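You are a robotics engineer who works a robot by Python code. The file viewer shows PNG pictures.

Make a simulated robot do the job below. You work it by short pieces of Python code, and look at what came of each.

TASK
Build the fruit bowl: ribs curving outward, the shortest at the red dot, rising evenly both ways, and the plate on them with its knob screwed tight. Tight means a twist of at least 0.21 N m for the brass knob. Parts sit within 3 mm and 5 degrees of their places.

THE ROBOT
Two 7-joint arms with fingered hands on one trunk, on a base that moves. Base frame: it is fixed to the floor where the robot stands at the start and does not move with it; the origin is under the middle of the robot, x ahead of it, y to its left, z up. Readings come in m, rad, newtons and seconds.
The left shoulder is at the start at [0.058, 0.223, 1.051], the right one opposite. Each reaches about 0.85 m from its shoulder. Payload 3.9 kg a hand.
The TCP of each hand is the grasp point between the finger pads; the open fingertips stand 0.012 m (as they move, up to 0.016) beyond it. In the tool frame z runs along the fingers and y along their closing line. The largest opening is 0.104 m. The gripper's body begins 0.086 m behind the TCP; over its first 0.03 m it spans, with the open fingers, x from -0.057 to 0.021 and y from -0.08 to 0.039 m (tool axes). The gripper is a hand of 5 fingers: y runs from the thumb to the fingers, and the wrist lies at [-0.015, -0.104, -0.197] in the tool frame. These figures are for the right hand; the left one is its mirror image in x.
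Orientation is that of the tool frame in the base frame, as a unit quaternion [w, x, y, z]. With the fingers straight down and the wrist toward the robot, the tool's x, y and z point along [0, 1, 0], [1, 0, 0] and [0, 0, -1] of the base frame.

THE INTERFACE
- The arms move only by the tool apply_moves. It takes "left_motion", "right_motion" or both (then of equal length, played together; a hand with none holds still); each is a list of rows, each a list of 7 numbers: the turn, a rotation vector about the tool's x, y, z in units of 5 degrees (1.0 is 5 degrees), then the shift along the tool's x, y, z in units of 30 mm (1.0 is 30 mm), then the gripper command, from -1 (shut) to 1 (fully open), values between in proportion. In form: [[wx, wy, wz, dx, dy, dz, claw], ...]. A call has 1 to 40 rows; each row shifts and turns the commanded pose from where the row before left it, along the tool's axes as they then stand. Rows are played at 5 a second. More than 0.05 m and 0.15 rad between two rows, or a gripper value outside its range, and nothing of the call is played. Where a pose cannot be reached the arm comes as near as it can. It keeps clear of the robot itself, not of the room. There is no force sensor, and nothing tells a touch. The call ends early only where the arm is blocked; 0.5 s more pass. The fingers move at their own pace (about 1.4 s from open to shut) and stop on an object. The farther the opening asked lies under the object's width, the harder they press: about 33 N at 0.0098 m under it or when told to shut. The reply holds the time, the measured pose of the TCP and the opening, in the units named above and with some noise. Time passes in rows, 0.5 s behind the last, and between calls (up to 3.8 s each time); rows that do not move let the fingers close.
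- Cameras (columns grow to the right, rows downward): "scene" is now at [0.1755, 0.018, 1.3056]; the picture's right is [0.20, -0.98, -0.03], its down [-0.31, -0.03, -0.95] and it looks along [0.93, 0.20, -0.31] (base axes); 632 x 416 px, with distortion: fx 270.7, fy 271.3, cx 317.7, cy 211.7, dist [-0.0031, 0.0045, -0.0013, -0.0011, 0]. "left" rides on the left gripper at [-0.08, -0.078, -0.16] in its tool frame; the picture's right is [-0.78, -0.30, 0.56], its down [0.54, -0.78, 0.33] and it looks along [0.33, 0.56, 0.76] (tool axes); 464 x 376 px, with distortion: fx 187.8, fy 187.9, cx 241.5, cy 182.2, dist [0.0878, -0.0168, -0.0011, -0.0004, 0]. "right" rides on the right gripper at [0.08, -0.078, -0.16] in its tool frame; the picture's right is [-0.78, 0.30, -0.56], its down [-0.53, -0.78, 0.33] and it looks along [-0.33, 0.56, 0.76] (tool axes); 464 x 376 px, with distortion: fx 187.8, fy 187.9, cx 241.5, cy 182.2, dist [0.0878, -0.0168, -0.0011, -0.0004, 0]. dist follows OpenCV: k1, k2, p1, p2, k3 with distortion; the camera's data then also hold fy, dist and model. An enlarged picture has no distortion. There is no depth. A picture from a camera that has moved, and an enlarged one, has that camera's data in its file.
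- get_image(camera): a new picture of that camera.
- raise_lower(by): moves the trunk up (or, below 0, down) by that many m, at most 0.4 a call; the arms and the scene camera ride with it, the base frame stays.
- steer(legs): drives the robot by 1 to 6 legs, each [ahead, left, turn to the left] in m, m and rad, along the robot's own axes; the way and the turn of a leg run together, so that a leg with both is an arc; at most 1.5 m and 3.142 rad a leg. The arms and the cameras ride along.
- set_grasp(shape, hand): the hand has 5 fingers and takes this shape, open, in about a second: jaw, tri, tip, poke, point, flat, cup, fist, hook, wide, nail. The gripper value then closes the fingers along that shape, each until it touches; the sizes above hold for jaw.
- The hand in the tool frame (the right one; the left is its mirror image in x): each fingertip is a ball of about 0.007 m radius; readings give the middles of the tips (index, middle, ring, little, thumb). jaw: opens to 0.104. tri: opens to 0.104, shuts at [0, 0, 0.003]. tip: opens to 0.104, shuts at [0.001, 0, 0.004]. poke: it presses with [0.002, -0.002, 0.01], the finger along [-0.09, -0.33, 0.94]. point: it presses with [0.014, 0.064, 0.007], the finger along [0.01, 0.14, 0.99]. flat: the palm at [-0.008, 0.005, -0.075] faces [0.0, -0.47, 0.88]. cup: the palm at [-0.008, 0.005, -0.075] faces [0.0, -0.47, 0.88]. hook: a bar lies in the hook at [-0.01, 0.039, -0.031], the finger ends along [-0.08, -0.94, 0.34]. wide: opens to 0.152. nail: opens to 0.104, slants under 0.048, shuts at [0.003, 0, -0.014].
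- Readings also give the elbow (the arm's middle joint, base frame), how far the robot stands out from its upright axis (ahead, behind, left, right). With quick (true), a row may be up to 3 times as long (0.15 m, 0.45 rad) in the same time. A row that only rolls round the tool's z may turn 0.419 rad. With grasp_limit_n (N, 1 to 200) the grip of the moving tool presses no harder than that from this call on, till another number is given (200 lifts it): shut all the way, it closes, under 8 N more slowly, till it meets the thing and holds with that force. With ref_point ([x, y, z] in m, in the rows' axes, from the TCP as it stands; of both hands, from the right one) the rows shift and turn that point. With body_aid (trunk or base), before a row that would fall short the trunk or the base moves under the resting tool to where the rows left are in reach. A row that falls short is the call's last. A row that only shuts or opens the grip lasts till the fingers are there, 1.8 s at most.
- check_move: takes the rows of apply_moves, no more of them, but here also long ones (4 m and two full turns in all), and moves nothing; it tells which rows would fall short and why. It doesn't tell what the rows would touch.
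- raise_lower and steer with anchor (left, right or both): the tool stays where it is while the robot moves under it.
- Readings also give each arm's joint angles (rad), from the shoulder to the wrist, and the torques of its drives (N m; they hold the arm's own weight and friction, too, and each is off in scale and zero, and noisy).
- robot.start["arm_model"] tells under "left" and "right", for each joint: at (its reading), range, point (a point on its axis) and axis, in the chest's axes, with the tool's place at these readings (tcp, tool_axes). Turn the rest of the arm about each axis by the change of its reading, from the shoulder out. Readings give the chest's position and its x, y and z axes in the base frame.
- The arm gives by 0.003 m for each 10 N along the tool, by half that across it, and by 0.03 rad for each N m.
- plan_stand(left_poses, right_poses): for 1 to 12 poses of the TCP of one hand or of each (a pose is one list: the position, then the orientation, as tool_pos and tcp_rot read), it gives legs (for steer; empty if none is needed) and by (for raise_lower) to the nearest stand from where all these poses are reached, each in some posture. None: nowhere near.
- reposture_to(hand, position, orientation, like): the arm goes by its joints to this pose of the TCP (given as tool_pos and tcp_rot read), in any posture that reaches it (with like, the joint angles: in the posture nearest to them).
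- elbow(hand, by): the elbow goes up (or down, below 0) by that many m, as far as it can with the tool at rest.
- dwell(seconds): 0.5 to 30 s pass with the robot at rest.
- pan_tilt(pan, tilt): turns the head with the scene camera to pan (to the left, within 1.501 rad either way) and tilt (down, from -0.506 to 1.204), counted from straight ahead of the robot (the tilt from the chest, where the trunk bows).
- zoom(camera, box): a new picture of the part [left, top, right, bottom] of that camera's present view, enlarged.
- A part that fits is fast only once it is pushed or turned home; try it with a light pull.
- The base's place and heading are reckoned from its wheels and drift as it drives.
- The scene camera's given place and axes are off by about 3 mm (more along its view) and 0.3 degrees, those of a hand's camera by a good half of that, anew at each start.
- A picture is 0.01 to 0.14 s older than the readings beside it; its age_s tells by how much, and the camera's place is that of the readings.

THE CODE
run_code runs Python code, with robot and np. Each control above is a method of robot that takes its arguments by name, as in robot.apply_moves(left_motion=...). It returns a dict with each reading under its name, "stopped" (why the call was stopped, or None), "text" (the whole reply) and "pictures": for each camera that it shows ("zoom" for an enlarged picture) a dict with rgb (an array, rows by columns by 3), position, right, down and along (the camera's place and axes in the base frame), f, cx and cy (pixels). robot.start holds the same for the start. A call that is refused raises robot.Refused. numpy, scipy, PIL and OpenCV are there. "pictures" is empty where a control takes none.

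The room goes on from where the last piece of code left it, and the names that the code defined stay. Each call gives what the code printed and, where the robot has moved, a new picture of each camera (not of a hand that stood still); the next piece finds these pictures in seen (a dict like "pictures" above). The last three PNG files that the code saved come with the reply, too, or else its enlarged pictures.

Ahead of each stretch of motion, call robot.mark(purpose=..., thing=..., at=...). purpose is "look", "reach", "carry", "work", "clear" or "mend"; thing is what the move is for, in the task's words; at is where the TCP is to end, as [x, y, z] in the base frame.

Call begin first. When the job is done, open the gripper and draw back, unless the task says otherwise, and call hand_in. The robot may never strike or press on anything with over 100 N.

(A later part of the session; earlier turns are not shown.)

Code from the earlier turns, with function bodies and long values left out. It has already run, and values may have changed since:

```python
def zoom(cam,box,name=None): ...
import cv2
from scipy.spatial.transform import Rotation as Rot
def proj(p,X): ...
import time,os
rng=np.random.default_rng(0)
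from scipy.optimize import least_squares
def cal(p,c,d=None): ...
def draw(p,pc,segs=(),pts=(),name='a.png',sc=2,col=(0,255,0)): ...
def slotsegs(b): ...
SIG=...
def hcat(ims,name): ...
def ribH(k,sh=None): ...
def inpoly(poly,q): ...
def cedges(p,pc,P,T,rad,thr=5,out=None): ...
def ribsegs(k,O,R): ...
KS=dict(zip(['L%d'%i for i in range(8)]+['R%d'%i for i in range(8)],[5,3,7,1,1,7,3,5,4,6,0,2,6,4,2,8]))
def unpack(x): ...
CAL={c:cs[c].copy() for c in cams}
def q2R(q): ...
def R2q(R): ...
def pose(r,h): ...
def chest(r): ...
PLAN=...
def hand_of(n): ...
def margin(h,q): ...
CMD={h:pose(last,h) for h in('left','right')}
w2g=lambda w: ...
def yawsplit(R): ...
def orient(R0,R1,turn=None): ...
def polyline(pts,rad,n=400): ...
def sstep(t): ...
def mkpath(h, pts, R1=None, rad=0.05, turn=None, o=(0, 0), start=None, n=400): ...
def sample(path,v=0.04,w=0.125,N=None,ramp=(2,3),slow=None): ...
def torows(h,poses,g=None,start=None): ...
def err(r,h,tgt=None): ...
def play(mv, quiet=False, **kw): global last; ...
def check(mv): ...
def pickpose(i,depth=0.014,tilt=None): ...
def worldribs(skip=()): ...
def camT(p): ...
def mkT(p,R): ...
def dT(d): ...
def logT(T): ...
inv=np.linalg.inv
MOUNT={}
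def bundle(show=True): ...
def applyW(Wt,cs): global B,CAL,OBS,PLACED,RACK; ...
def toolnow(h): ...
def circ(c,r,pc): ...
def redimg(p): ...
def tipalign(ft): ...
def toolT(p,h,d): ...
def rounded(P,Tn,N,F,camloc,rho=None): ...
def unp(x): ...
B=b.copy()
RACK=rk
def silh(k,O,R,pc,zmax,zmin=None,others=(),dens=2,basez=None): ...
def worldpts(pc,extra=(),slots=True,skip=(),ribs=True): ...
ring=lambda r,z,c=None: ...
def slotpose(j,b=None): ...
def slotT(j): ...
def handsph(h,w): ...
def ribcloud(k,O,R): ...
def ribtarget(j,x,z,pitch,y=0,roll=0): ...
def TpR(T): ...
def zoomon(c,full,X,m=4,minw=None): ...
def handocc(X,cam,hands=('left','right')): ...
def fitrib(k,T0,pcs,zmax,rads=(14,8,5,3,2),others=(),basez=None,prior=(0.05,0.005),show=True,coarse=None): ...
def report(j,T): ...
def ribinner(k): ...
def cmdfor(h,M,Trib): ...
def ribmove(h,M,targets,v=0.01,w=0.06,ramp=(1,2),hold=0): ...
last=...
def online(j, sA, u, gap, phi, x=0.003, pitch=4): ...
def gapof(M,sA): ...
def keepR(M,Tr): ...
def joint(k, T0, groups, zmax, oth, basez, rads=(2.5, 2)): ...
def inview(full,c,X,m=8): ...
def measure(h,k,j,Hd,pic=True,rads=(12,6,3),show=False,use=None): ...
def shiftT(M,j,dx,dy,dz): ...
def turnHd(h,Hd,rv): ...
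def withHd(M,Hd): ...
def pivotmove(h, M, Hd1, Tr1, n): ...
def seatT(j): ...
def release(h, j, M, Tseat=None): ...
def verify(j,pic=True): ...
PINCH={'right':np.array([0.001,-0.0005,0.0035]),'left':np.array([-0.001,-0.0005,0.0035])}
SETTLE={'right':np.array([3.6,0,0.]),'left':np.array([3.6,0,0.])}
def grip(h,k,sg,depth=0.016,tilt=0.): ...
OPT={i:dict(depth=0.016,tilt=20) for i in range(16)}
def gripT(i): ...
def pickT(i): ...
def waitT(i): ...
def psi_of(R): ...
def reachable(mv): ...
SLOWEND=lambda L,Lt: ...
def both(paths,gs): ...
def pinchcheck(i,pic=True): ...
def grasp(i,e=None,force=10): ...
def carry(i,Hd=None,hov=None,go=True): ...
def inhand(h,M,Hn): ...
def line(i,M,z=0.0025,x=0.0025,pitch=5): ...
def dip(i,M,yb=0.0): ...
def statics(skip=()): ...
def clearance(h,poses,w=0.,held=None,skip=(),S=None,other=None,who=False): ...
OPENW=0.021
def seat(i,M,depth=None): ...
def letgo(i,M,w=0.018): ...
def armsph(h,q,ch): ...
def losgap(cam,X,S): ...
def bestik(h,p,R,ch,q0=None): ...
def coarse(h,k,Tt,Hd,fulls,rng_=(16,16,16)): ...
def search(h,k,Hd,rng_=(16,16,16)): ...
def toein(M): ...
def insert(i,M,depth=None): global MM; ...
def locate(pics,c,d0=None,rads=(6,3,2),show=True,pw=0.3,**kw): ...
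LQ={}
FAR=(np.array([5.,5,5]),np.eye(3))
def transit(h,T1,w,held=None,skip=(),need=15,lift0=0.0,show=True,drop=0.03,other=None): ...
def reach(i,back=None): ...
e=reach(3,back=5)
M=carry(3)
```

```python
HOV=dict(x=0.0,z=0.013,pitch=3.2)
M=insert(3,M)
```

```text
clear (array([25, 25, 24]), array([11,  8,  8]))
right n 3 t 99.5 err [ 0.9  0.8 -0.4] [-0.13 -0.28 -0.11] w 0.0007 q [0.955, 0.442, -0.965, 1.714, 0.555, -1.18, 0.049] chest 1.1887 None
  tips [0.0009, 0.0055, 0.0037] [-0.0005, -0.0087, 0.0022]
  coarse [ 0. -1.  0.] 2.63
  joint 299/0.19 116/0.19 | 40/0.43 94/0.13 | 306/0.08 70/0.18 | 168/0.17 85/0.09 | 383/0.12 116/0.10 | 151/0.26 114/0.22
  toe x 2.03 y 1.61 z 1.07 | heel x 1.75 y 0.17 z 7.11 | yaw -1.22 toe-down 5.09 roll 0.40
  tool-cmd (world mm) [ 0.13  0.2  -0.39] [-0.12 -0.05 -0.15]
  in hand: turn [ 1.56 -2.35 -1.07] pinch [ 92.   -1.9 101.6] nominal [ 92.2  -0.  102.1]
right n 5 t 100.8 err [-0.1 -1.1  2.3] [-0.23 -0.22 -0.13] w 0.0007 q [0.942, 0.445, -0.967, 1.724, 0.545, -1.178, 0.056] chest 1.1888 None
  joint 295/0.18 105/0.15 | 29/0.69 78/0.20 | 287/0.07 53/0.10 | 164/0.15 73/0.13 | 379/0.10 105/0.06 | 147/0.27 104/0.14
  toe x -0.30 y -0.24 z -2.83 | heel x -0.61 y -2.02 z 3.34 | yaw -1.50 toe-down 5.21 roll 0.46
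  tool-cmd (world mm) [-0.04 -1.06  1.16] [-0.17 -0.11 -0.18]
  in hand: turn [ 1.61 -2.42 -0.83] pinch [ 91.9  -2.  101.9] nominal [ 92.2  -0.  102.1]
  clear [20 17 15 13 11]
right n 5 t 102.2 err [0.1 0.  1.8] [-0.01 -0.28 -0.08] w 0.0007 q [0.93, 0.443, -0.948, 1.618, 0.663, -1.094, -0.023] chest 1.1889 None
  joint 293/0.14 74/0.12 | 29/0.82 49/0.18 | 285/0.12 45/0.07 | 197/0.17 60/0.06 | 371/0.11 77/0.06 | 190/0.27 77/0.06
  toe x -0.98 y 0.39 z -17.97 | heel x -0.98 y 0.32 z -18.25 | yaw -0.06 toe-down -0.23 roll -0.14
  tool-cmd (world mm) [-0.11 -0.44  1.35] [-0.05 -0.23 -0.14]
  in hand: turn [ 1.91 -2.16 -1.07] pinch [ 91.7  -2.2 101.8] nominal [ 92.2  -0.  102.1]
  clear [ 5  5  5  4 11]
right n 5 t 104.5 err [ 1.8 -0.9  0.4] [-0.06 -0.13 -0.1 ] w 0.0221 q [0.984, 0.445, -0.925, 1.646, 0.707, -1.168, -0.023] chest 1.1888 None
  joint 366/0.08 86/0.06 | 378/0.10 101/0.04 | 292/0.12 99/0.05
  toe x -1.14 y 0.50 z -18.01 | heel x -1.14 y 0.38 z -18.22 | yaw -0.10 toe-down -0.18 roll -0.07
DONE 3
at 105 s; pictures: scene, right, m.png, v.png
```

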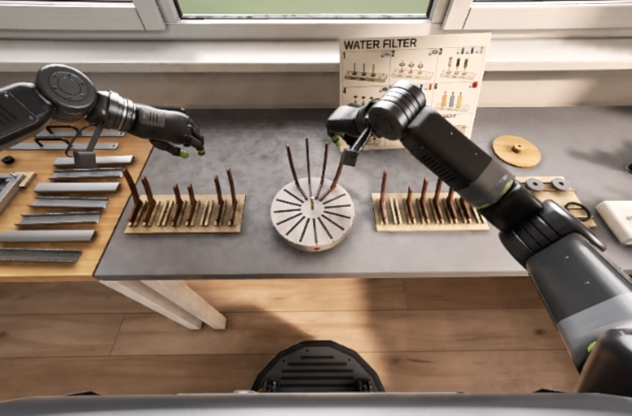

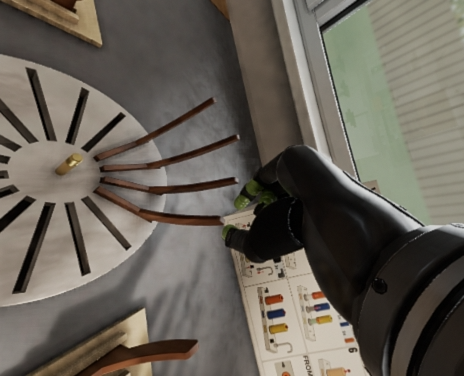

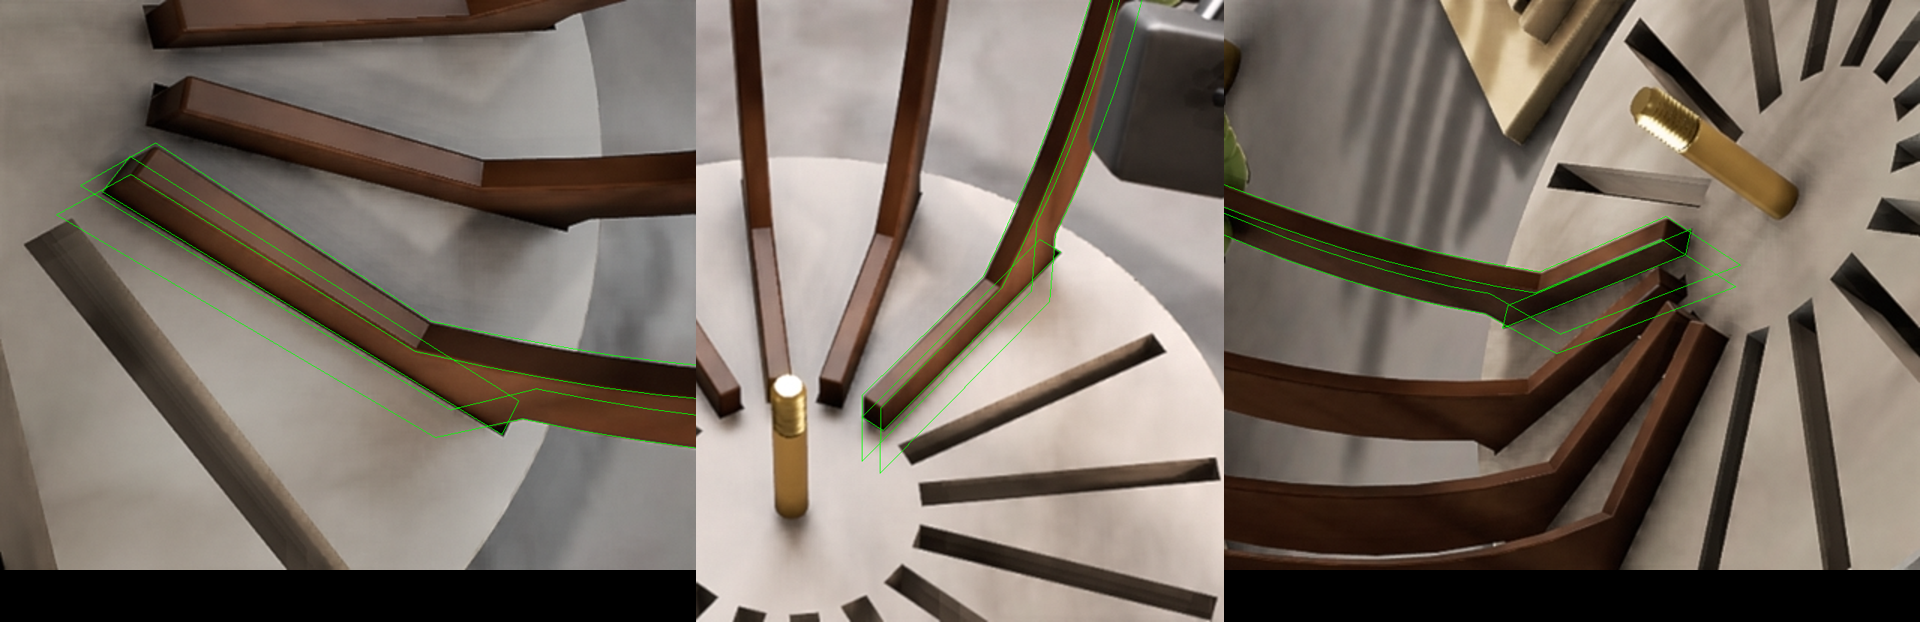

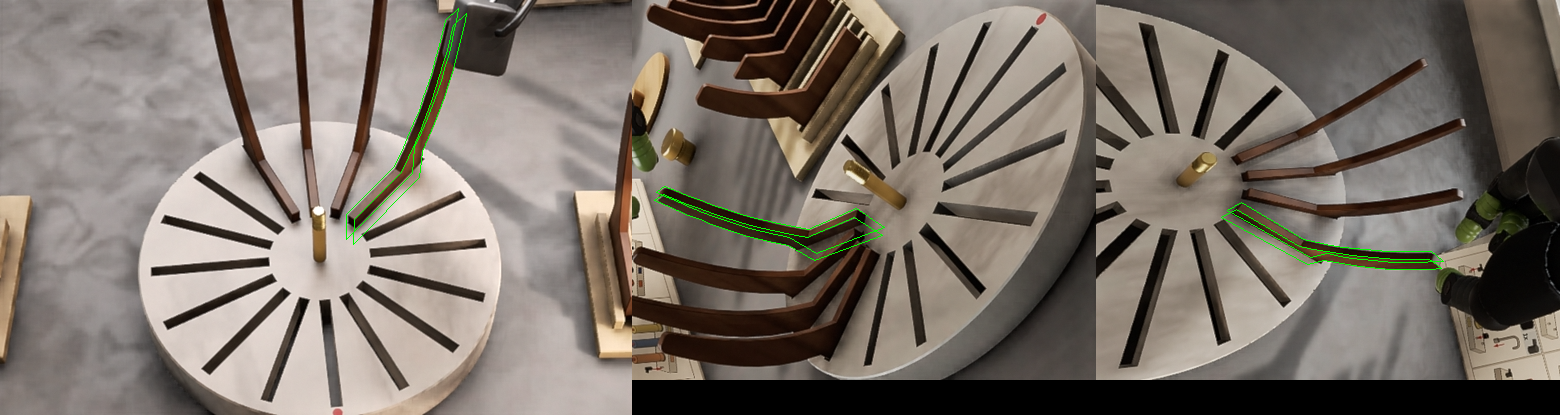

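```python
HPOLY={'right':np.array([(470,222),(405,212),(330,155),(300,142),(278,148),(250,177),(233,198),(222,220),(223,235),(244,250),(262,255),(285,253),(301,247),(322,297),(352,327),(362,380),(470,380)]),
       'left':np.array([(-5,228),(80,221),(128,176),(168,146),(198,143),(218,165),(248,190),(252,212),(264,222),(260,239),(241,253),(226,261),(209,260),(187,252),(163,292),(133,333),(123,380),(-5,380)])}
INTR={c:robot.start['pictures'][c] for c in('left','right')}
def handocc(X,cam,hands=('left','right')):
    out=np.zeros(len(X),bool)
    if len(X)==0: return out
    for h in hands:
        p,R=CMD[h];Tc=mkT(p,R)@MOUNT[h]
        if np.linalg.norm(Tc[:3,3]-cam)<0.03 and last[h+'_width']<0.008:
            q=dict(INTR[h]);q['position']=cam;q['right'],q['down'],q['along']=Tc[:3,:3].T;out|=inpoly(HPOLY[h].astype(float),proj(q,X));continue
        S=handsph(h,max(0,last[h+'_width']));S=S[:-7] if np.linalg.norm(Tc[:3,3]-cam)<0.03 else np.vstack([S[:-7],S[-7:-4]*[1,1,1,.7]])
        c=p+S[:,:3]@R.T;v=X-cam;L=np.linalg.norm(v,axis=1);v=v/L[:,None]
        t=v@(c-cam).T;d2=((c-cam)**2).sum(1)[None]-t**2;out|=((d2<(S[:,3]*0.9)**2)&(t>0.03)&(t<L[:,None])).any(1)
        if np.linalg.norm(Tc[:3,3]-cam)>0.03:
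            A=armsph(h,np.array(last[h+'_joint angles']),chest(last))[5:];A[:,3]*=0.85;out|=losgap(cam,X,A)<0
    return out
SETTLE['right']=np.array([4.2,0,-2.5]);PINCH['right']=np.array([0.0005,-0.003,0.0035])
OPT[4]['tilt']=17
e=reach(4)
```

```text
arch 0.936 turn -143 clear [13 15 15 22 32 45 46 42 40 39 40 44 49 55 58 46 34 24 16 10  7  5  5]
right n 25 t 109.9 err [-1.   0.8  2.6] [-0.04 -0.26  0.01] w 0.0238 q [0.609, 0.138, -0.223, 1.592, -0.548, -1.941, 1.597] chest 1.1897 None
  right n 136 med 0.47 [0.41 0.01 0.96] [ 1.   0.7 -7.4]
  pinch error (rib frame mm) [0.4 2.4 9.2] tips [[0.0002, 0.0182, 0.0034], [-0.0002, -0.018, 0.0025]]
  poor view; by the readings [-1.2  0.5  2.6]
at 110 s; pictures: scene, right, p.png
```

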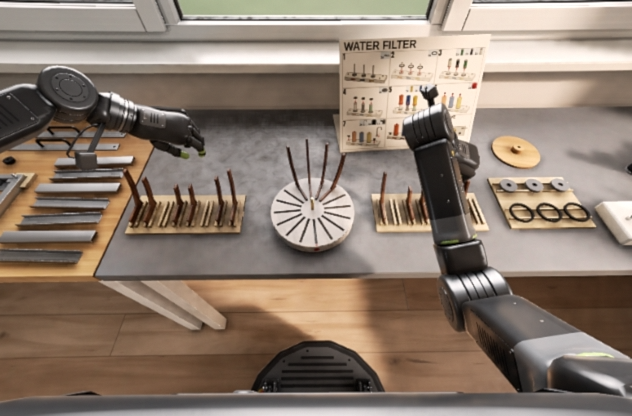

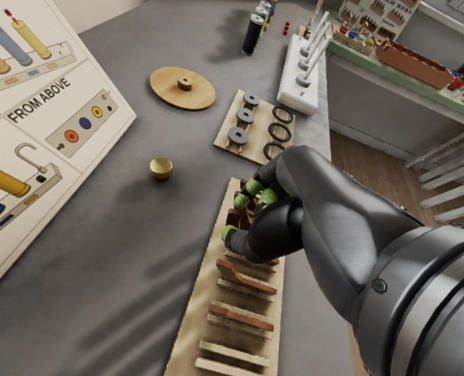

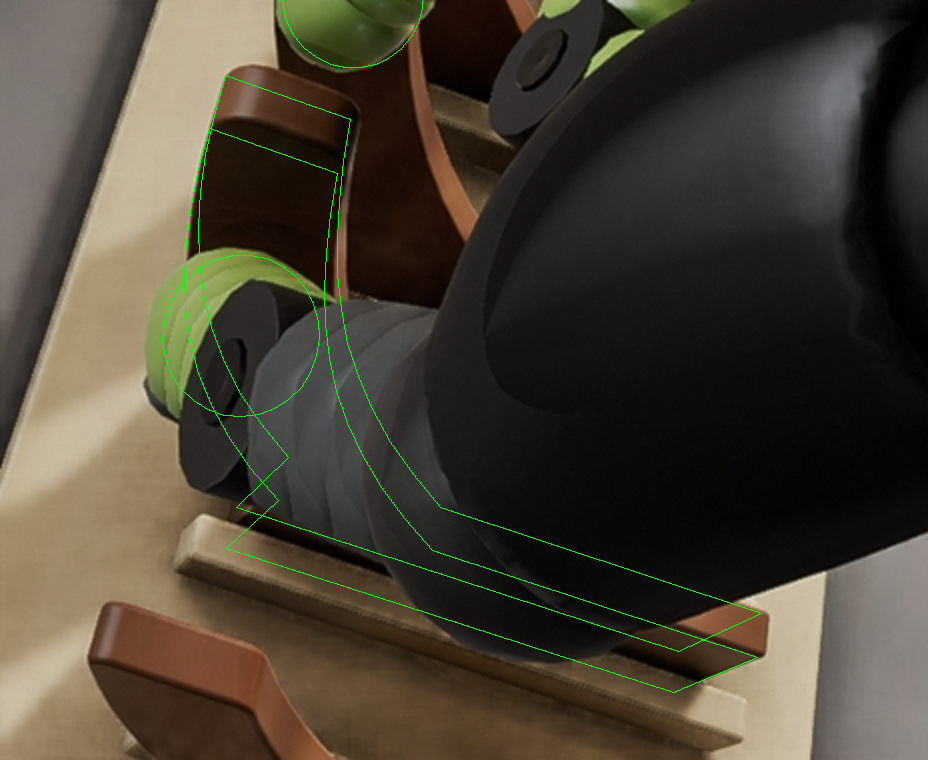

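```python
S4={'P':zoom('right',[140,50,225,120]),'K':zoom('right',[125,138,202,200])}
grasp(4);M=carry(4)
```

```text
right n 1 t 111.5 err [-1.3 -0.4  0.7] [-0.05 -0.25  0.13] w 0.005 q [0.609, 0.136, -0.223, 1.592, -0.55, -1.941, 1.599] chest 1.1897 None
  tips [0.0009, 0.0096, 0.0036] [-0.0012, -0.0055, 0.0028]
  arch 1.016 turn 50 clear [15 30 29 31 35 40 47 58 46 28 24 37 54 41 34 41 54 55 46 36 29 25  9]
right n 20 t 116.0 err [-0.9  0.   3.2] [-0.29 -0.21 -0.11] w 0.0054 q [0.997, -0.194, -1.03, 1.292, -0.033, -1.775, 1.798] chest 1.1908 None
  tips [0.001, 0.0088, 0.0043] [-0.0006, -0.006, 0.0024]
  coarse [-1.  2.  0.] 1.47
  joint 202/0.16 60/0.15 | 45/0.23 60/0.11 | 326/0.13 126/0.38 | 145/0.18 124/0.32
  toe x 3.13 y -3.56 z 12.50 | heel x 2.85 y -2.57 z 18.52 | yaw 0.84 toe-down 5.08 roll 1.21
  tool-cmd (world mm) [-0.54 -0.34  1.03] [-0.3  -0.09 -0.08]
  in hand: turn [ 1.86  1.91 -0.28] pinch [ 92.    4.5 100.8] nominal [ 92.2   0.  102.1]
at 116 s; pictures: scene, right, m.png
```

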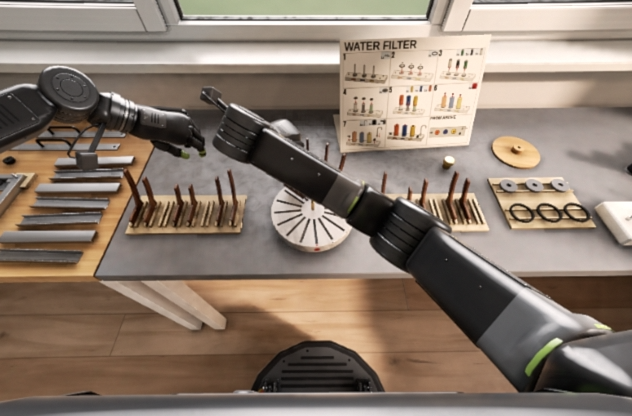

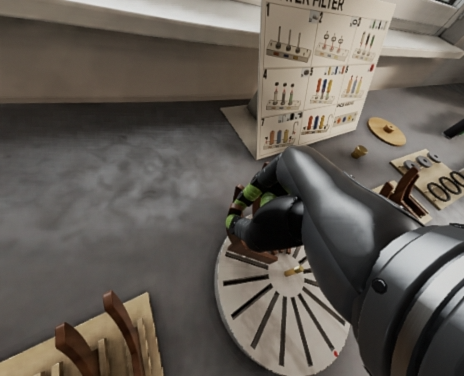

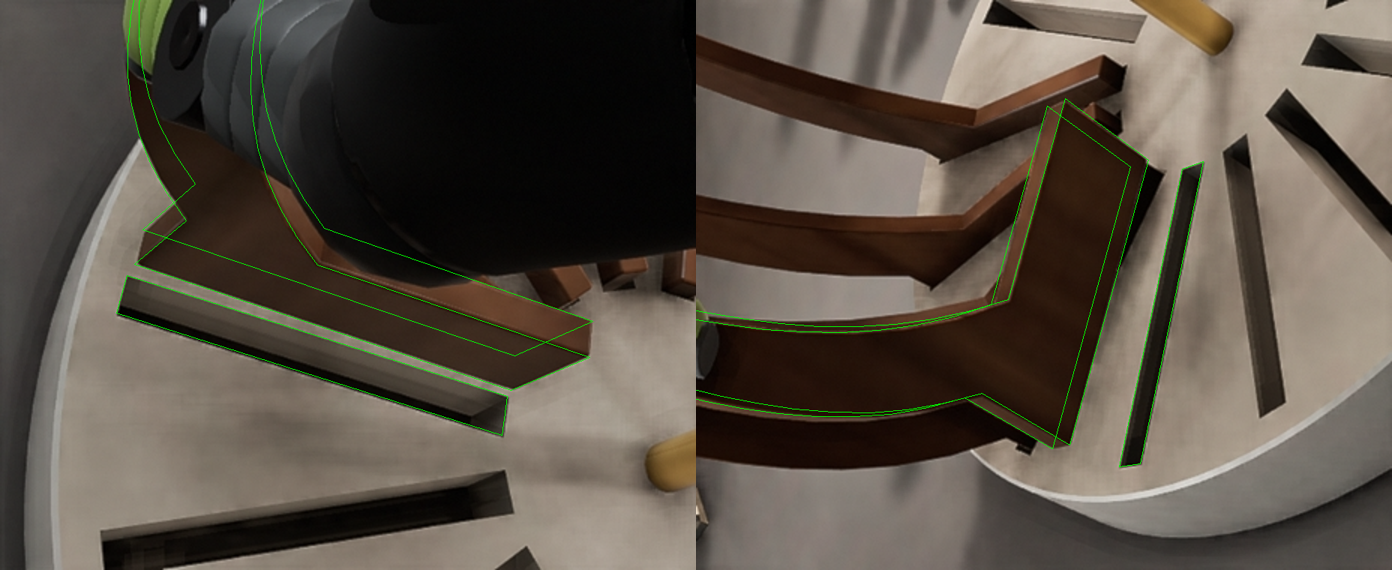

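```python
M=insert(4,M)
```

```text
clear (array([25, 25, 25]), array([6, 7, 8]))
right n 3 t 117.0 err [-1.6  0.4  0.8] [-0.14  0.07  0.29] w 0.0054 q [1.025, -0.178, -1.122, 1.279, 0.024, -1.773, 1.881] chest 1.1912 None
  tips [0.001, 0.0088, 0.0043] [-0.0006, -0.006, 0.0024]
  coarse [0. 1. 1.] 1.57
  joint 157/0.17 63/0.25 | 25/0.38 63/0.36 | 306/0.14 106/0.32 | 123/0.28 101/0.33
  toe x 2.62 y 1.88 z 2.31 | heel x 2.40 y 2.19 z 7.76 | yaw 0.26 toe-down 4.59 roll 1.90
  tool-cmd (world mm) [-0.99  0.63 -0.04] [-0.26  0.21  0.2 ]
  in hand: turn [3.48 1.6  0.18] pinch [ 91.2   6.6 100.4] nominal [ 92.2   0.  102.1]
right n 5 t 118.4 err [-0.3  1.1  0.1] [-0.14  0.07  0.29] w 0.0041 q [1.107, -0.127, -1.253, 1.288, 0.178, -1.752, 1.993] chest 1.1908 None
  joint 165/0.15 35/0.13 | 26/0.72 35/0.17 | 223/0.12 36/0.12 | 94/0.22 36/0.18 | 294/0.14 89/0.13 | 117/0.29 94/0.24
  toe x 0.23 y 0.51 z -5.50 | heel x -0.00 y -0.97 z -0.03 | yaw -1.25 toe-down 4.61 roll 1.29
  tool-cmd (world mm) [0.36 0.02 0.12] [-0.09  0.09  0.22]
  in hand: turn [2.27 1.41 1.4 ] pinch [ 90.3   6.  102.1] nominal [ 92.2   0.  102.1]
  clear [21 22 21 19 17]
right n 5 t 120.0 err [-1.7 -0.2  0.9] [ 0.12 -0.51 -0.15] w 0.0041 q [1.211, -0.188, -1.445, 1.133, 0.342, -1.707, 2.08] chest 1.1925 None
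  joint 142/0.16 13/0.08 | 28/0.35 13/0.26 | 219/0.11 26/0.07 | 119/0.20 26/0.11 | 271/0.10 75/0.13 | 83/0.28 76/0.27
  toe x -1.05 y -0.37 z -17.49 | heel x -1.05 y -0.76 z -17.97 | yaw -0.33 toe-down -0.41 roll -2.38
  tool-cmd (world mm) [-0.53  0.55  0.9 ] [ 0.02 -0.34  0.05]
  in hand: turn [ 1.28  0.92 -0.38] pinch [ 90.9   4.2 101.2] nominal [ 92.2   0.  102.1]
  clear [ 2  2  2  2 12]
right n 5 t 122.3 err [ 0.3 -0.8  0.3] [ 0.24 -0.23  0.1 ] w 0.0185 q [1.332, -0.176, -1.506, 1.173, 0.492, -1.731, 2.121] chest 1.1917 None
  joint 261/0.11 54/0.04 | 325/0.10 100/0.21
  toe x -0.97 y -0.08 z -18.21 | heel x -0.97 y -0.37 z -17.98 | yaw -0.24 toe-down 0.19 roll 0.06
DONE 4
at 122 s; pictures: scene, right, m.png, v.png
```

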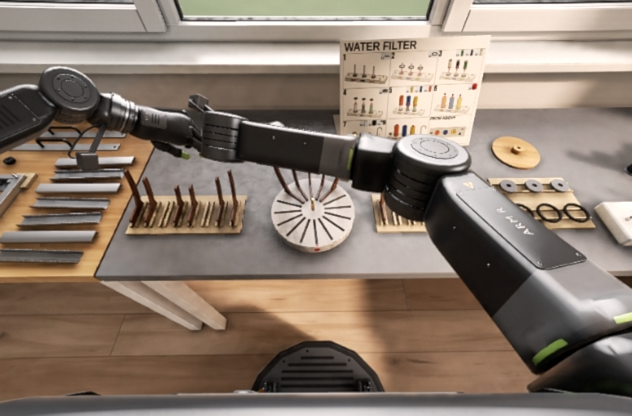

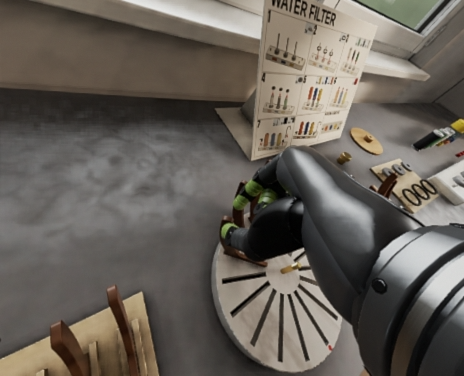

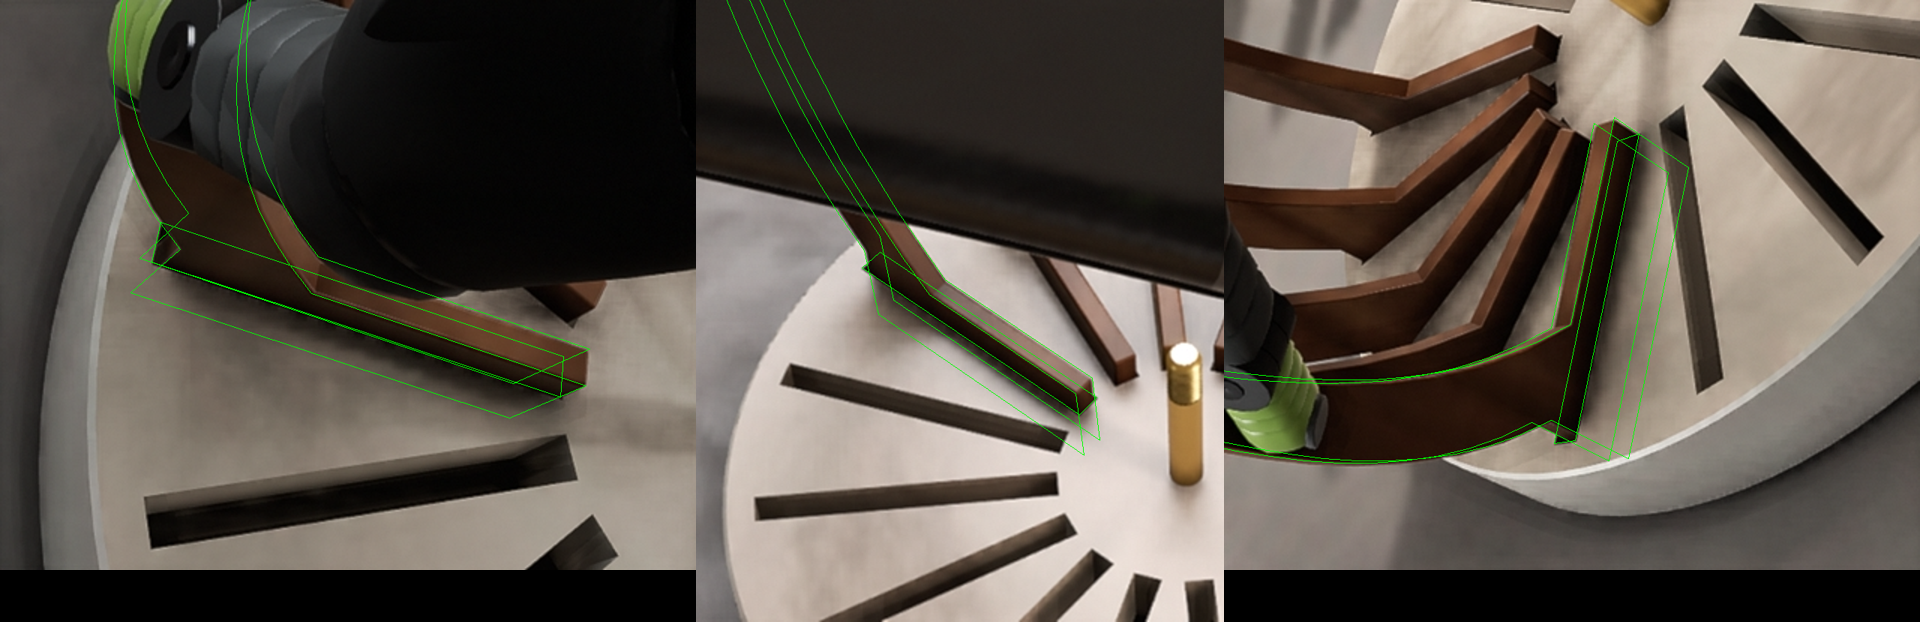

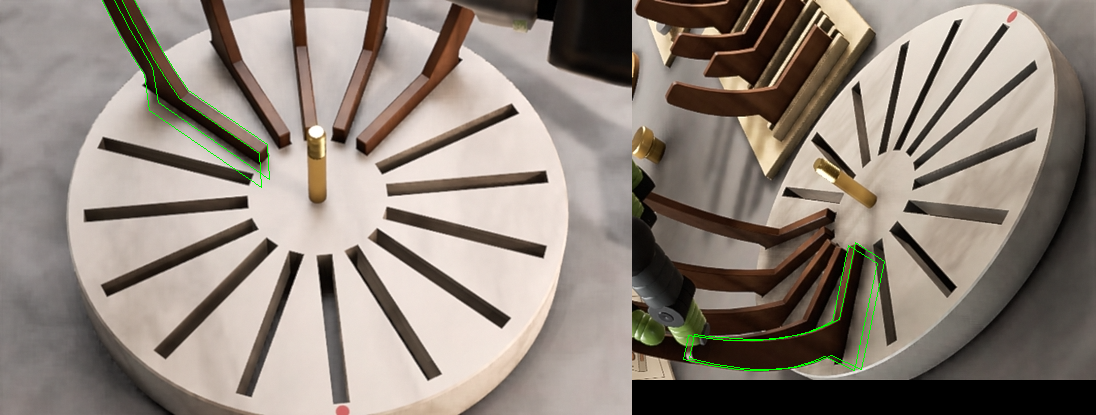

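```python
def line(i,M,z=0.0025,x=0.0025,pitch=6):
    n,j,sg=PLAN[i];h=hand_of(n);k=KS[n]
    ps=ribmove(h,M,[ribtarget(j,x,z,pitch)],v=0.008,w=0.05,ramp=(1,2));print('  clear',clearance(h,ps,0,(k,M['Hd']))[:2])
    r=play({h:(ps,None)});print('  tips',r[h+'_fingertips'][0],r[h+'_fingertips'][4])
    M2=measure(h,k,j,search(h,k,M['Hd'],(4,3,6)));inhand(h,M2,inv(gripT(i)));return M2
HOV=dict(x=0.0,z=0.013,pitch=4.2);PINCH['right']=np.array([0.0005,-0.0015,0.0035]);SETTLE['right']=np.array([4.8,0,-2.5])
e=reach(5,back=7)
assert e is None or np.abs(e).max()<0.004
grasp(5,e);M=carry(5)
```

```text
arch 0.916 turn 0 clear [61 57 53 49 45 41 37 33 29 25 22 18 15 12 10  8  7  7  7  5  5  4  5]
  arch 0.950 turn 134 clear [12 23 24 27 34 32 33 39 35 36 35 32 34 41 50 56 52 54 55 57 63 72 75]
  hand gap 56
left n 23 t 127.9 err [-0.7 -1.2 -1.2] [-0.07  0.3   0.05] w 0.0193 q [1.401, 0.944, -1.677, 1.525, 2.053, -0.661, -1.34] chest 1.1911 None
right n 23 t 127.9 err [-0.3 -1.6  2.2] [ 0.18 -0.26 -0.37] w 0.0211 q [1.386, 1.038, -1.445, 1.497, 2.1, -0.937, -1.442] chest 1.1911 None
  left n 740 med 0.13 [ 0.27 -0.03 -0.03] [-0.3  0.9  1.3]
  pinch error (rib frame mm) [ 0.6 -1.3  0.3] tips [[-0.0001, 0.0181, 0.0049], [-0.0004, -0.0175, 0.0032]]
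left n 1 t 129.5 err [-0.6 -1.2 -1. ] [-0.07  0.3   0.05] w 0.0002 q [1.401, 0.944, -1.677, 1.525, 2.051, -0.66, -1.339] chest 1.1911 None
  tips [-0.0021, 0.0023, 0.0041] [0.0003, -0.012, 0.0028]
  arch 0.947 turn 72 clear [11 16 22 29 32 34 37 41 47 54 61 66 63 59 56 50 43 35 28 23 18 12  8]
left n 17 t 133.3 err [-0.2 -1.7  0.5] [-0.02  0.19 -0.05] w 0.0009 q [1.541, 0.518, -1.787, 1.885, 0.616, -1.459, 1.18] chest 1.1913 None
  tips [-0.0031, 0.0054, 0.0041] [-0.0007, -0.0091, 0.0036]
  coarse [0. 0. 1.] 2.66
  joint 263/0.16 107/0.22 | 54/0.50 100/0.18 | 266/0.11 108/0.14 | 132/0.20 109/0.10 | 398/0.11 106/0.24 | 174/0.23 107/0.36
  toe x -3.32 y -0.85 z 13.33 | heel x -3.53 y 0.90 z 18.31 | yaw 1.48 toe-down 4.20 roll 3.50
  tool-cmd (world mm) [ 0.64 -1.9   0.71] [ 0.05  0.23 -0.03]
  in hand: turn [ 3.69  0.4  -0.26] pinch [91.6  2.7 91.4] nominal [89.5  0.  91.1]
at 133 s; pictures: scene, right, left, p.png, m.png
```

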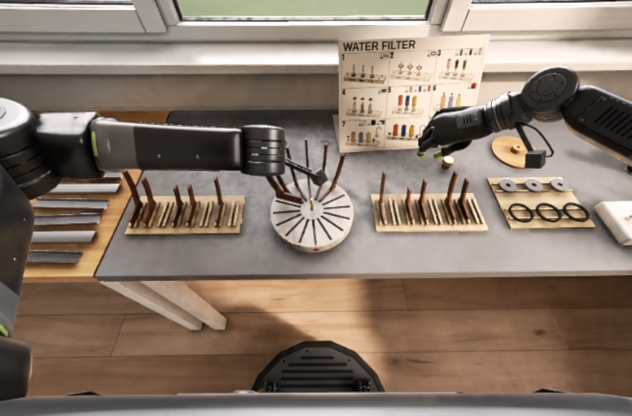

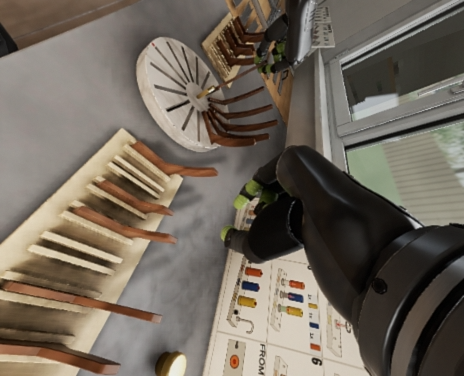

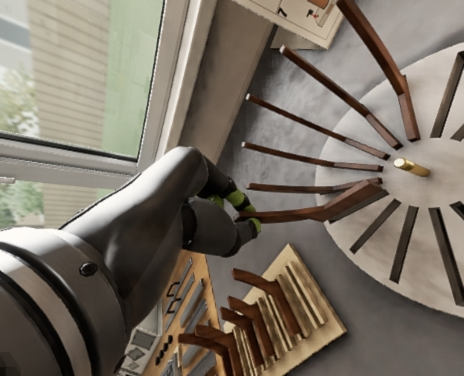

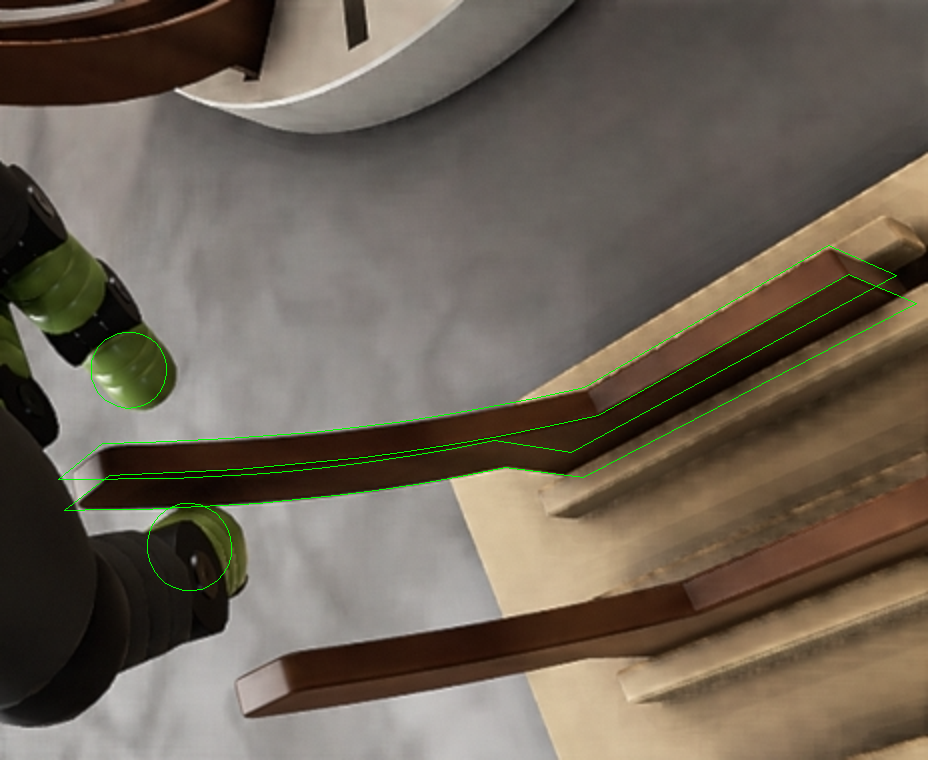

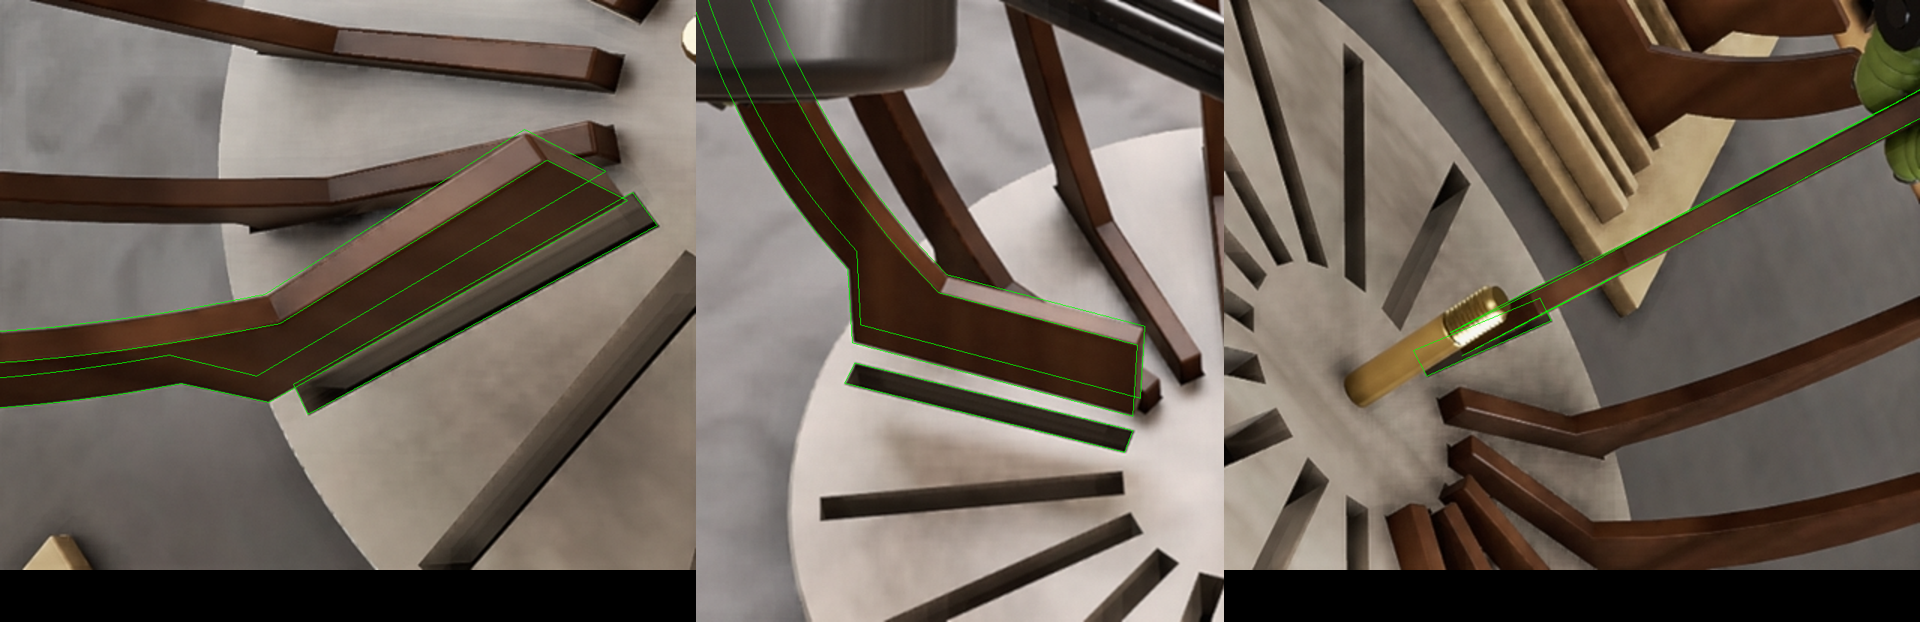

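```python
M=insert(5,M)
```

```text
clear (array([24, 24, 25, 25]), array([7, 7, 8, 8]))
left n 4 t 134.6 err [ 0.2 -1.7 -0.9] [ 0.14  0.13 -0.05] w 0.0009 q [1.515, 0.539, -1.826, 1.936, 0.496, -1.459, 1.218] chest 1.1913 None
  tips [-0.0031, 0.0054, 0.0041] [-0.0007, -0.0091, 0.0036]
  coarse [-1.  0.  2.] 2.37
  joint 259/0.17 101/0.44 | 42/0.39 58/0.38 | 249/0.13 57/0.51 | 132/0.20 53/0.34 | 388/0.11 91/0.41 | 168/0.24 82/0.54
  toe x 4.13 y 3.29 z -2.22 | heel x 3.49 y -0.51 z 6.26 | yaw -3.22 toe-down 7.16 roll -0.59
  tool-cmd (world mm) [ 0.2  -1.62  0.19] [ 0.04 -0.03 -0.05]
  in hand: turn [1.84 1.03 2.57] pinch [92.3  3.4 93.9] nominal [89.5  0.  91.1]
left n 5 t 136.7 err [1.7 1.  0.5] [ 0.14  0.13 -0.05] w 0.0009 q [1.51, 0.524, -1.822, 1.923, 0.496, -1.461, 1.22] chest 1.1913 None
  joint 262/0.13 83/0.37 | 37/0.68 52/0.82 | 247/0.11 49/0.72 | 137/0.20 45/0.67 | 378/0.11 85/0.21 | 166/0.23 78/0.40
  toe x -0.15 y -1.81 z -6.16 | heel x -0.87 y -2.59 z 3.68 | yaw -0.66 toe-down 8.32 roll -0.16
  tool-cmd (world mm) [0.71 0.23 0.47] [ 0.06  0.06 -0.11]
  in hand: turn [3.19 2.54 0.44] pinch [95.   2.9 94.3] nominal [89.5  0.  91.1]
TOE NOT IN
at 137 s; pictures: scene, left, m.png
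```

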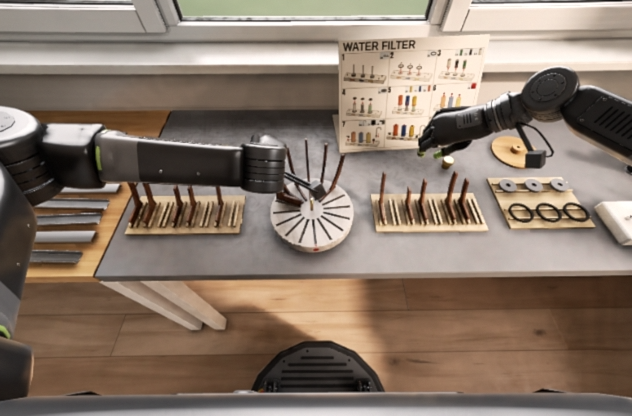

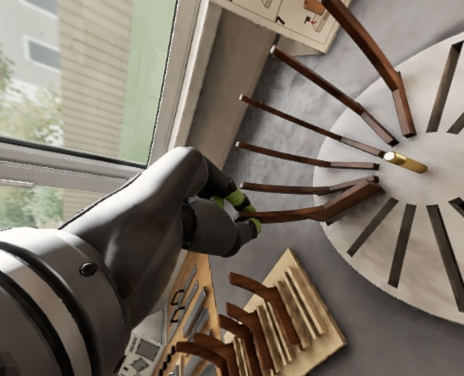

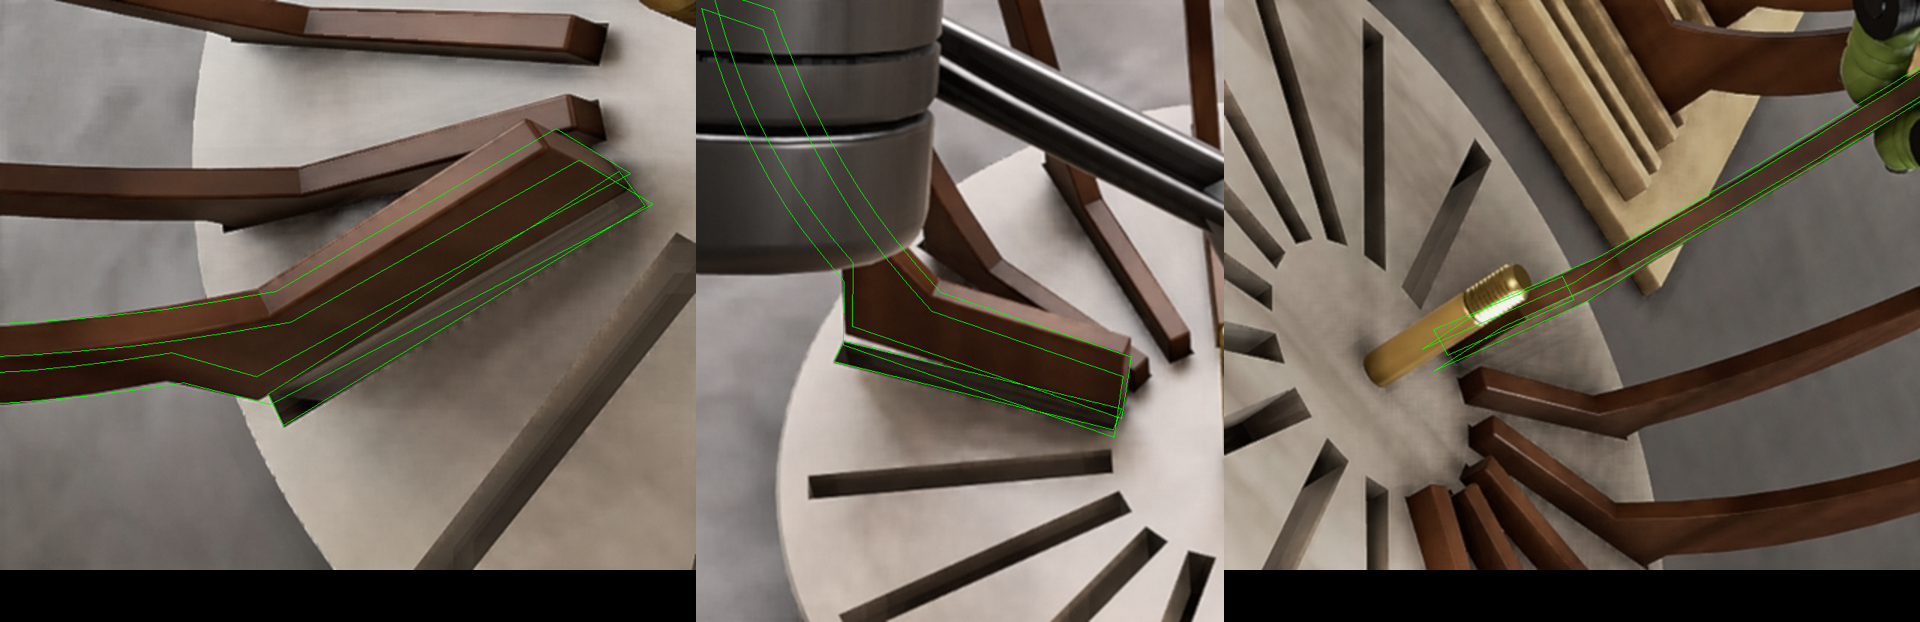

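```python
def gradimg(p,s):
    key='_gr%s'%s
    if key not in p:
        f=np.log(p['rgb'].astype(np.float32)+12);f=cv2.GaussianBlur(f,(0,0),0.8);gx=cv2.Sobel(f,cv2.CV_32F,1,0)/8;gy=cv2.Sobel(f,cv2.CV_32F,0,1)/8
        a,b_,c=(gx*gx).sum(2),(gx*gy).sum(2),(gy*gy).sum(2);m=np.sqrt(a+c)+1e-6;w=np.minimum(m/0.12,1)/m**2
        p[key]=[cv2.GaussianBlur(t*w,(0,0),s) for t in(a,b_,c)]
    return p[key]
def edgeset(k,T,pcs,zmax,oth,basez):
    S=[]
    for p,pc in pcs:
        O,R=TpR(T);P,Tn,out=silh(k,O,R,pc,zmax,others=oth,basez=basez,dens=1)
        if len(P)==0:continue
        X=O+P@R.T;uv=proj(pc,X);H_,W_=p['rgb'].shape[:2];ok=~handocc(X,pc['position'])&(uv[:,0]>3)&(uv[:,0]<W_-3)&(uv[:,1]>3)&(uv[:,1]<H_-3)
        t=proj(pc,X+1e-3*Tn@R.T)-uv;t/=np.linalg.norm(t,axis=1)[:,None]+1e-9
        if ok.any():S.append((p,pc,P[ok],np.c_[-t[ok,1],t[ok,0]],Tn[ok]))
    return S
def escore(S,Rs,Os,s):
    sc=0;n=0
    for p,pc,P,nn,_ in S:
        X=Os[:,None]+np.einsum('nij,pj->npi',Rs,P);uv=proj(pc,X.reshape(-1,3)).reshape(len(Rs),-1,2).astype(np.float32)
        a,b_,c=[cv2.remap(g_,uv[...,0],uv[...,1],cv2.INTER_LINEAR) for g_ in gradimg(p,s)]
        sc=sc+(a*nn[:,0]**2+2*b_*nn[:,0]*nn[:,1]+c*nn[:,1]**2).sum(1);n+=len(P)
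    return sc/n
def inliers(k,T,pcs,zmax,oth,basez):
    O,R=TpR(T);a=0;n=0
    for p,pc,P,nn,Tn in edgeset(k,T,pcs,zmax,oth,basez):
        X=O+P@R.T;uv,n_,ok=cedges(p,pc,X,Tn@R.T,2.0);r=((proj(pc,X)-uv)*n_).sum(1);a+=(ok*np.exp(-.5*(r/0.45)**2)).sum();n+=len(P)
    return a/max(n,1)
def multifit(h,k,Tt,Hd,pcs,zmax,oth,basez,sig):
    T0=Tt@Hd;wide=pcs[::2];S=edgeset(k,T0,wide,zmax,oth,basez);m=(Tt@np.r_[PINCH[h],1])[:3];Rt=Tt[:3,:3];sg=np.r_[np.radians(sig[:3]),np.array(sig[3:])/1000]
    def poses(x):
        Q=Rot.from_rotvec(x[:,:3]@Rt.T).as_matrix();return Q@T0[:3,:3],m+x[:,3:]@Rt.T+Q@(T0[:3,3]-m)
    x=rng.normal(size=(12000,6))*sg;sc=escore(S,*poses(x),3.0)-0.004*((x/sg)**2).sum(1);cand=[np.zeros(6)];ft=lambda x_:(lambda Rs,Os:np.r_[Os[0],Os[0]+Rs[0]@[.068,0,0]])(*poses(x_[None]))
    for i in np.argsort(-sc)[:300]:
        if all(np.abs(ft(x[i])-ft(c)).max()>0.0025 for c in cand):cand.append(x[i])
        if len(cand)>=7:break
    out=[]
    for c in cand:
        for s_,f_ in((2.5,.25),(1.5,.12),(1.5,.06),(1.0,.04)):
            xs=c+rng.normal(size=(700,6))*np.r_[np.radians([4,3,4]),.004,.005,.004]*f_;xs[0]=c;v=escore(S,*poses(xs),s_)-0.002*((xs/sg)**2).sum(1);c=xs[np.argsort(-v)[:5]].mean(0)
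        Rs,Os=poses(c[None]);out.append((v.max(),mkT(Os[0],Rs[0])))
    out.sort(key=lambda a:-a[0]);res_=[]
    for v,T in out[:3]:
        T=fitrib(k,T,pcs,zmax,rads=(3,2),others=oth,basez=basez,show=False);res_.append((inliers(k,T,pcs,zmax,oth,basez),T))
    res_.sort(key=lambda a:-a[0]);return res_[0][1]
SIGS={'first':[3.5,2,5,2,2.5,2],'next':[1.5,1,2,1,1.5,1]}
def measure(h,k,j,Hd,pic=True,sig='next',inside=True,show=False,use=None):
    oh='left' if h=='right' else 'right';use=[h,'scene',oh] if use is None else use
    fl={c:robot.get_image(camera=c)['pictures'][c] for c in use}
    T0=camT(fl[h])@inv(MOUNT[h])@Hd;X=lambda P:T0[:3,3]+np.array(P)@T0[:3,:3].T
    O,R=slotpose(j);foot=np.vstack([X([[0,0,0],[.068,0,0],[0,0,.026],[.075,0,.045]]),O+np.array([[0,0,.026],[.07,0,.026]])@R.T]);whole=np.vstack([ring(.1,B[2])[::10],X([[.09,0,ribH(k)-.02]])])
    ex=[(k,T0[:3,3],T0[:3,:3])];oth=[w[:3] for w in worldribs()];groups=[];bz=B[2]+0.001 if inside else None
    for c in use:
        if c!=h and inview(fl[c],c,foot).sum()<2: continue
        w_=whole[inview(fl[c],c,whole,-20)]
        ps_=[zoomon(c,fl[c],np.vstack([w_,foot]),2),zoomon(c,fl[c],foot,8,minw=85 if c=='scene' else None)]
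        groups.append([c,ps_,locate(ps_,c,extra=ex,show=show,pw=0.5)])
    Tt=toolT(groups[0][1][0],h,groups[0][2]);pcs=[(p,cal(p,c,d)) for c,ps_,d in groups for p in ps_];zm=max(ribH(k)-0.026,0.04)
    T=multifit(h,k,Tt,Hd,pcs,zm,oth,bz,SIGS[sig])
    T,ds=joint(k,T,groups,zm,oth,bz)
    for g_,d in zip(groups,ds): g_[2]=d
    Tt=toolT(groups[0][1][0],h,ds[0]);pcs=[(p,cal(p,c,d)) for c,ps_,d in groups for p in ps_];Q=inliers(k,T,pcs,zm,oth,bz)
    L=report(j,T);e=logT(inv(mkT(*CMD[h]))@Tt);print('  quality %.2f'%Q,'tool-cmd',((Tt[:3,3]-CMD[h][0])*1000).round(1),np.degrees(CMD[h][1]@e[:3]).round(2))
    if pic:
        ims=[draw(p,pc,ribsegs(k,T[:3,3],T[:3,:3])+[slotsegs(B)[j%16]],name=None,sc=2) for p,pc in pcs[1::2]]
        hcat([i.crop((280,0,984,830)).resize((528,622)) if i.width>1000 else i.resize((696,570)) for i in ims],'m.png')
    return dict(T=T,Tt=Tt,Hd=inv(Tt)@T,pcs=pcs,L=L,groups=groups,Q=Q)
t0=time.time();M=measure('left',5,-5,inv(gripT(5)),sig='first',inside=False);inhand('left',M,inv(gripT(5)));print(time.time()-t0)
```

```text
joint 263/0.21 111/0.23 | 41/0.30 98/0.23 | 247/0.11 69/0.22 | 139/0.19 76/0.23 | 380/0.11 112/0.15 | 164/0.23 106/0.32
  toe x -1.30 y -2.79 z 0.66 | heel x -1.67 y -2.71 z 7.72 | yaw 0.07 toe-down 5.96 roll -0.27
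  quality 0.64 tool-cmd [0.7 0.2 0.7] [-0.03  0.03 -0.09]
  in hand: turn [ 3.69  0.34 -0.38] pinch [91.5  2.7 91.5] nominal [89.5  0.  91.1]
17.818965196609497
at 137 s; pictures: m.png
```

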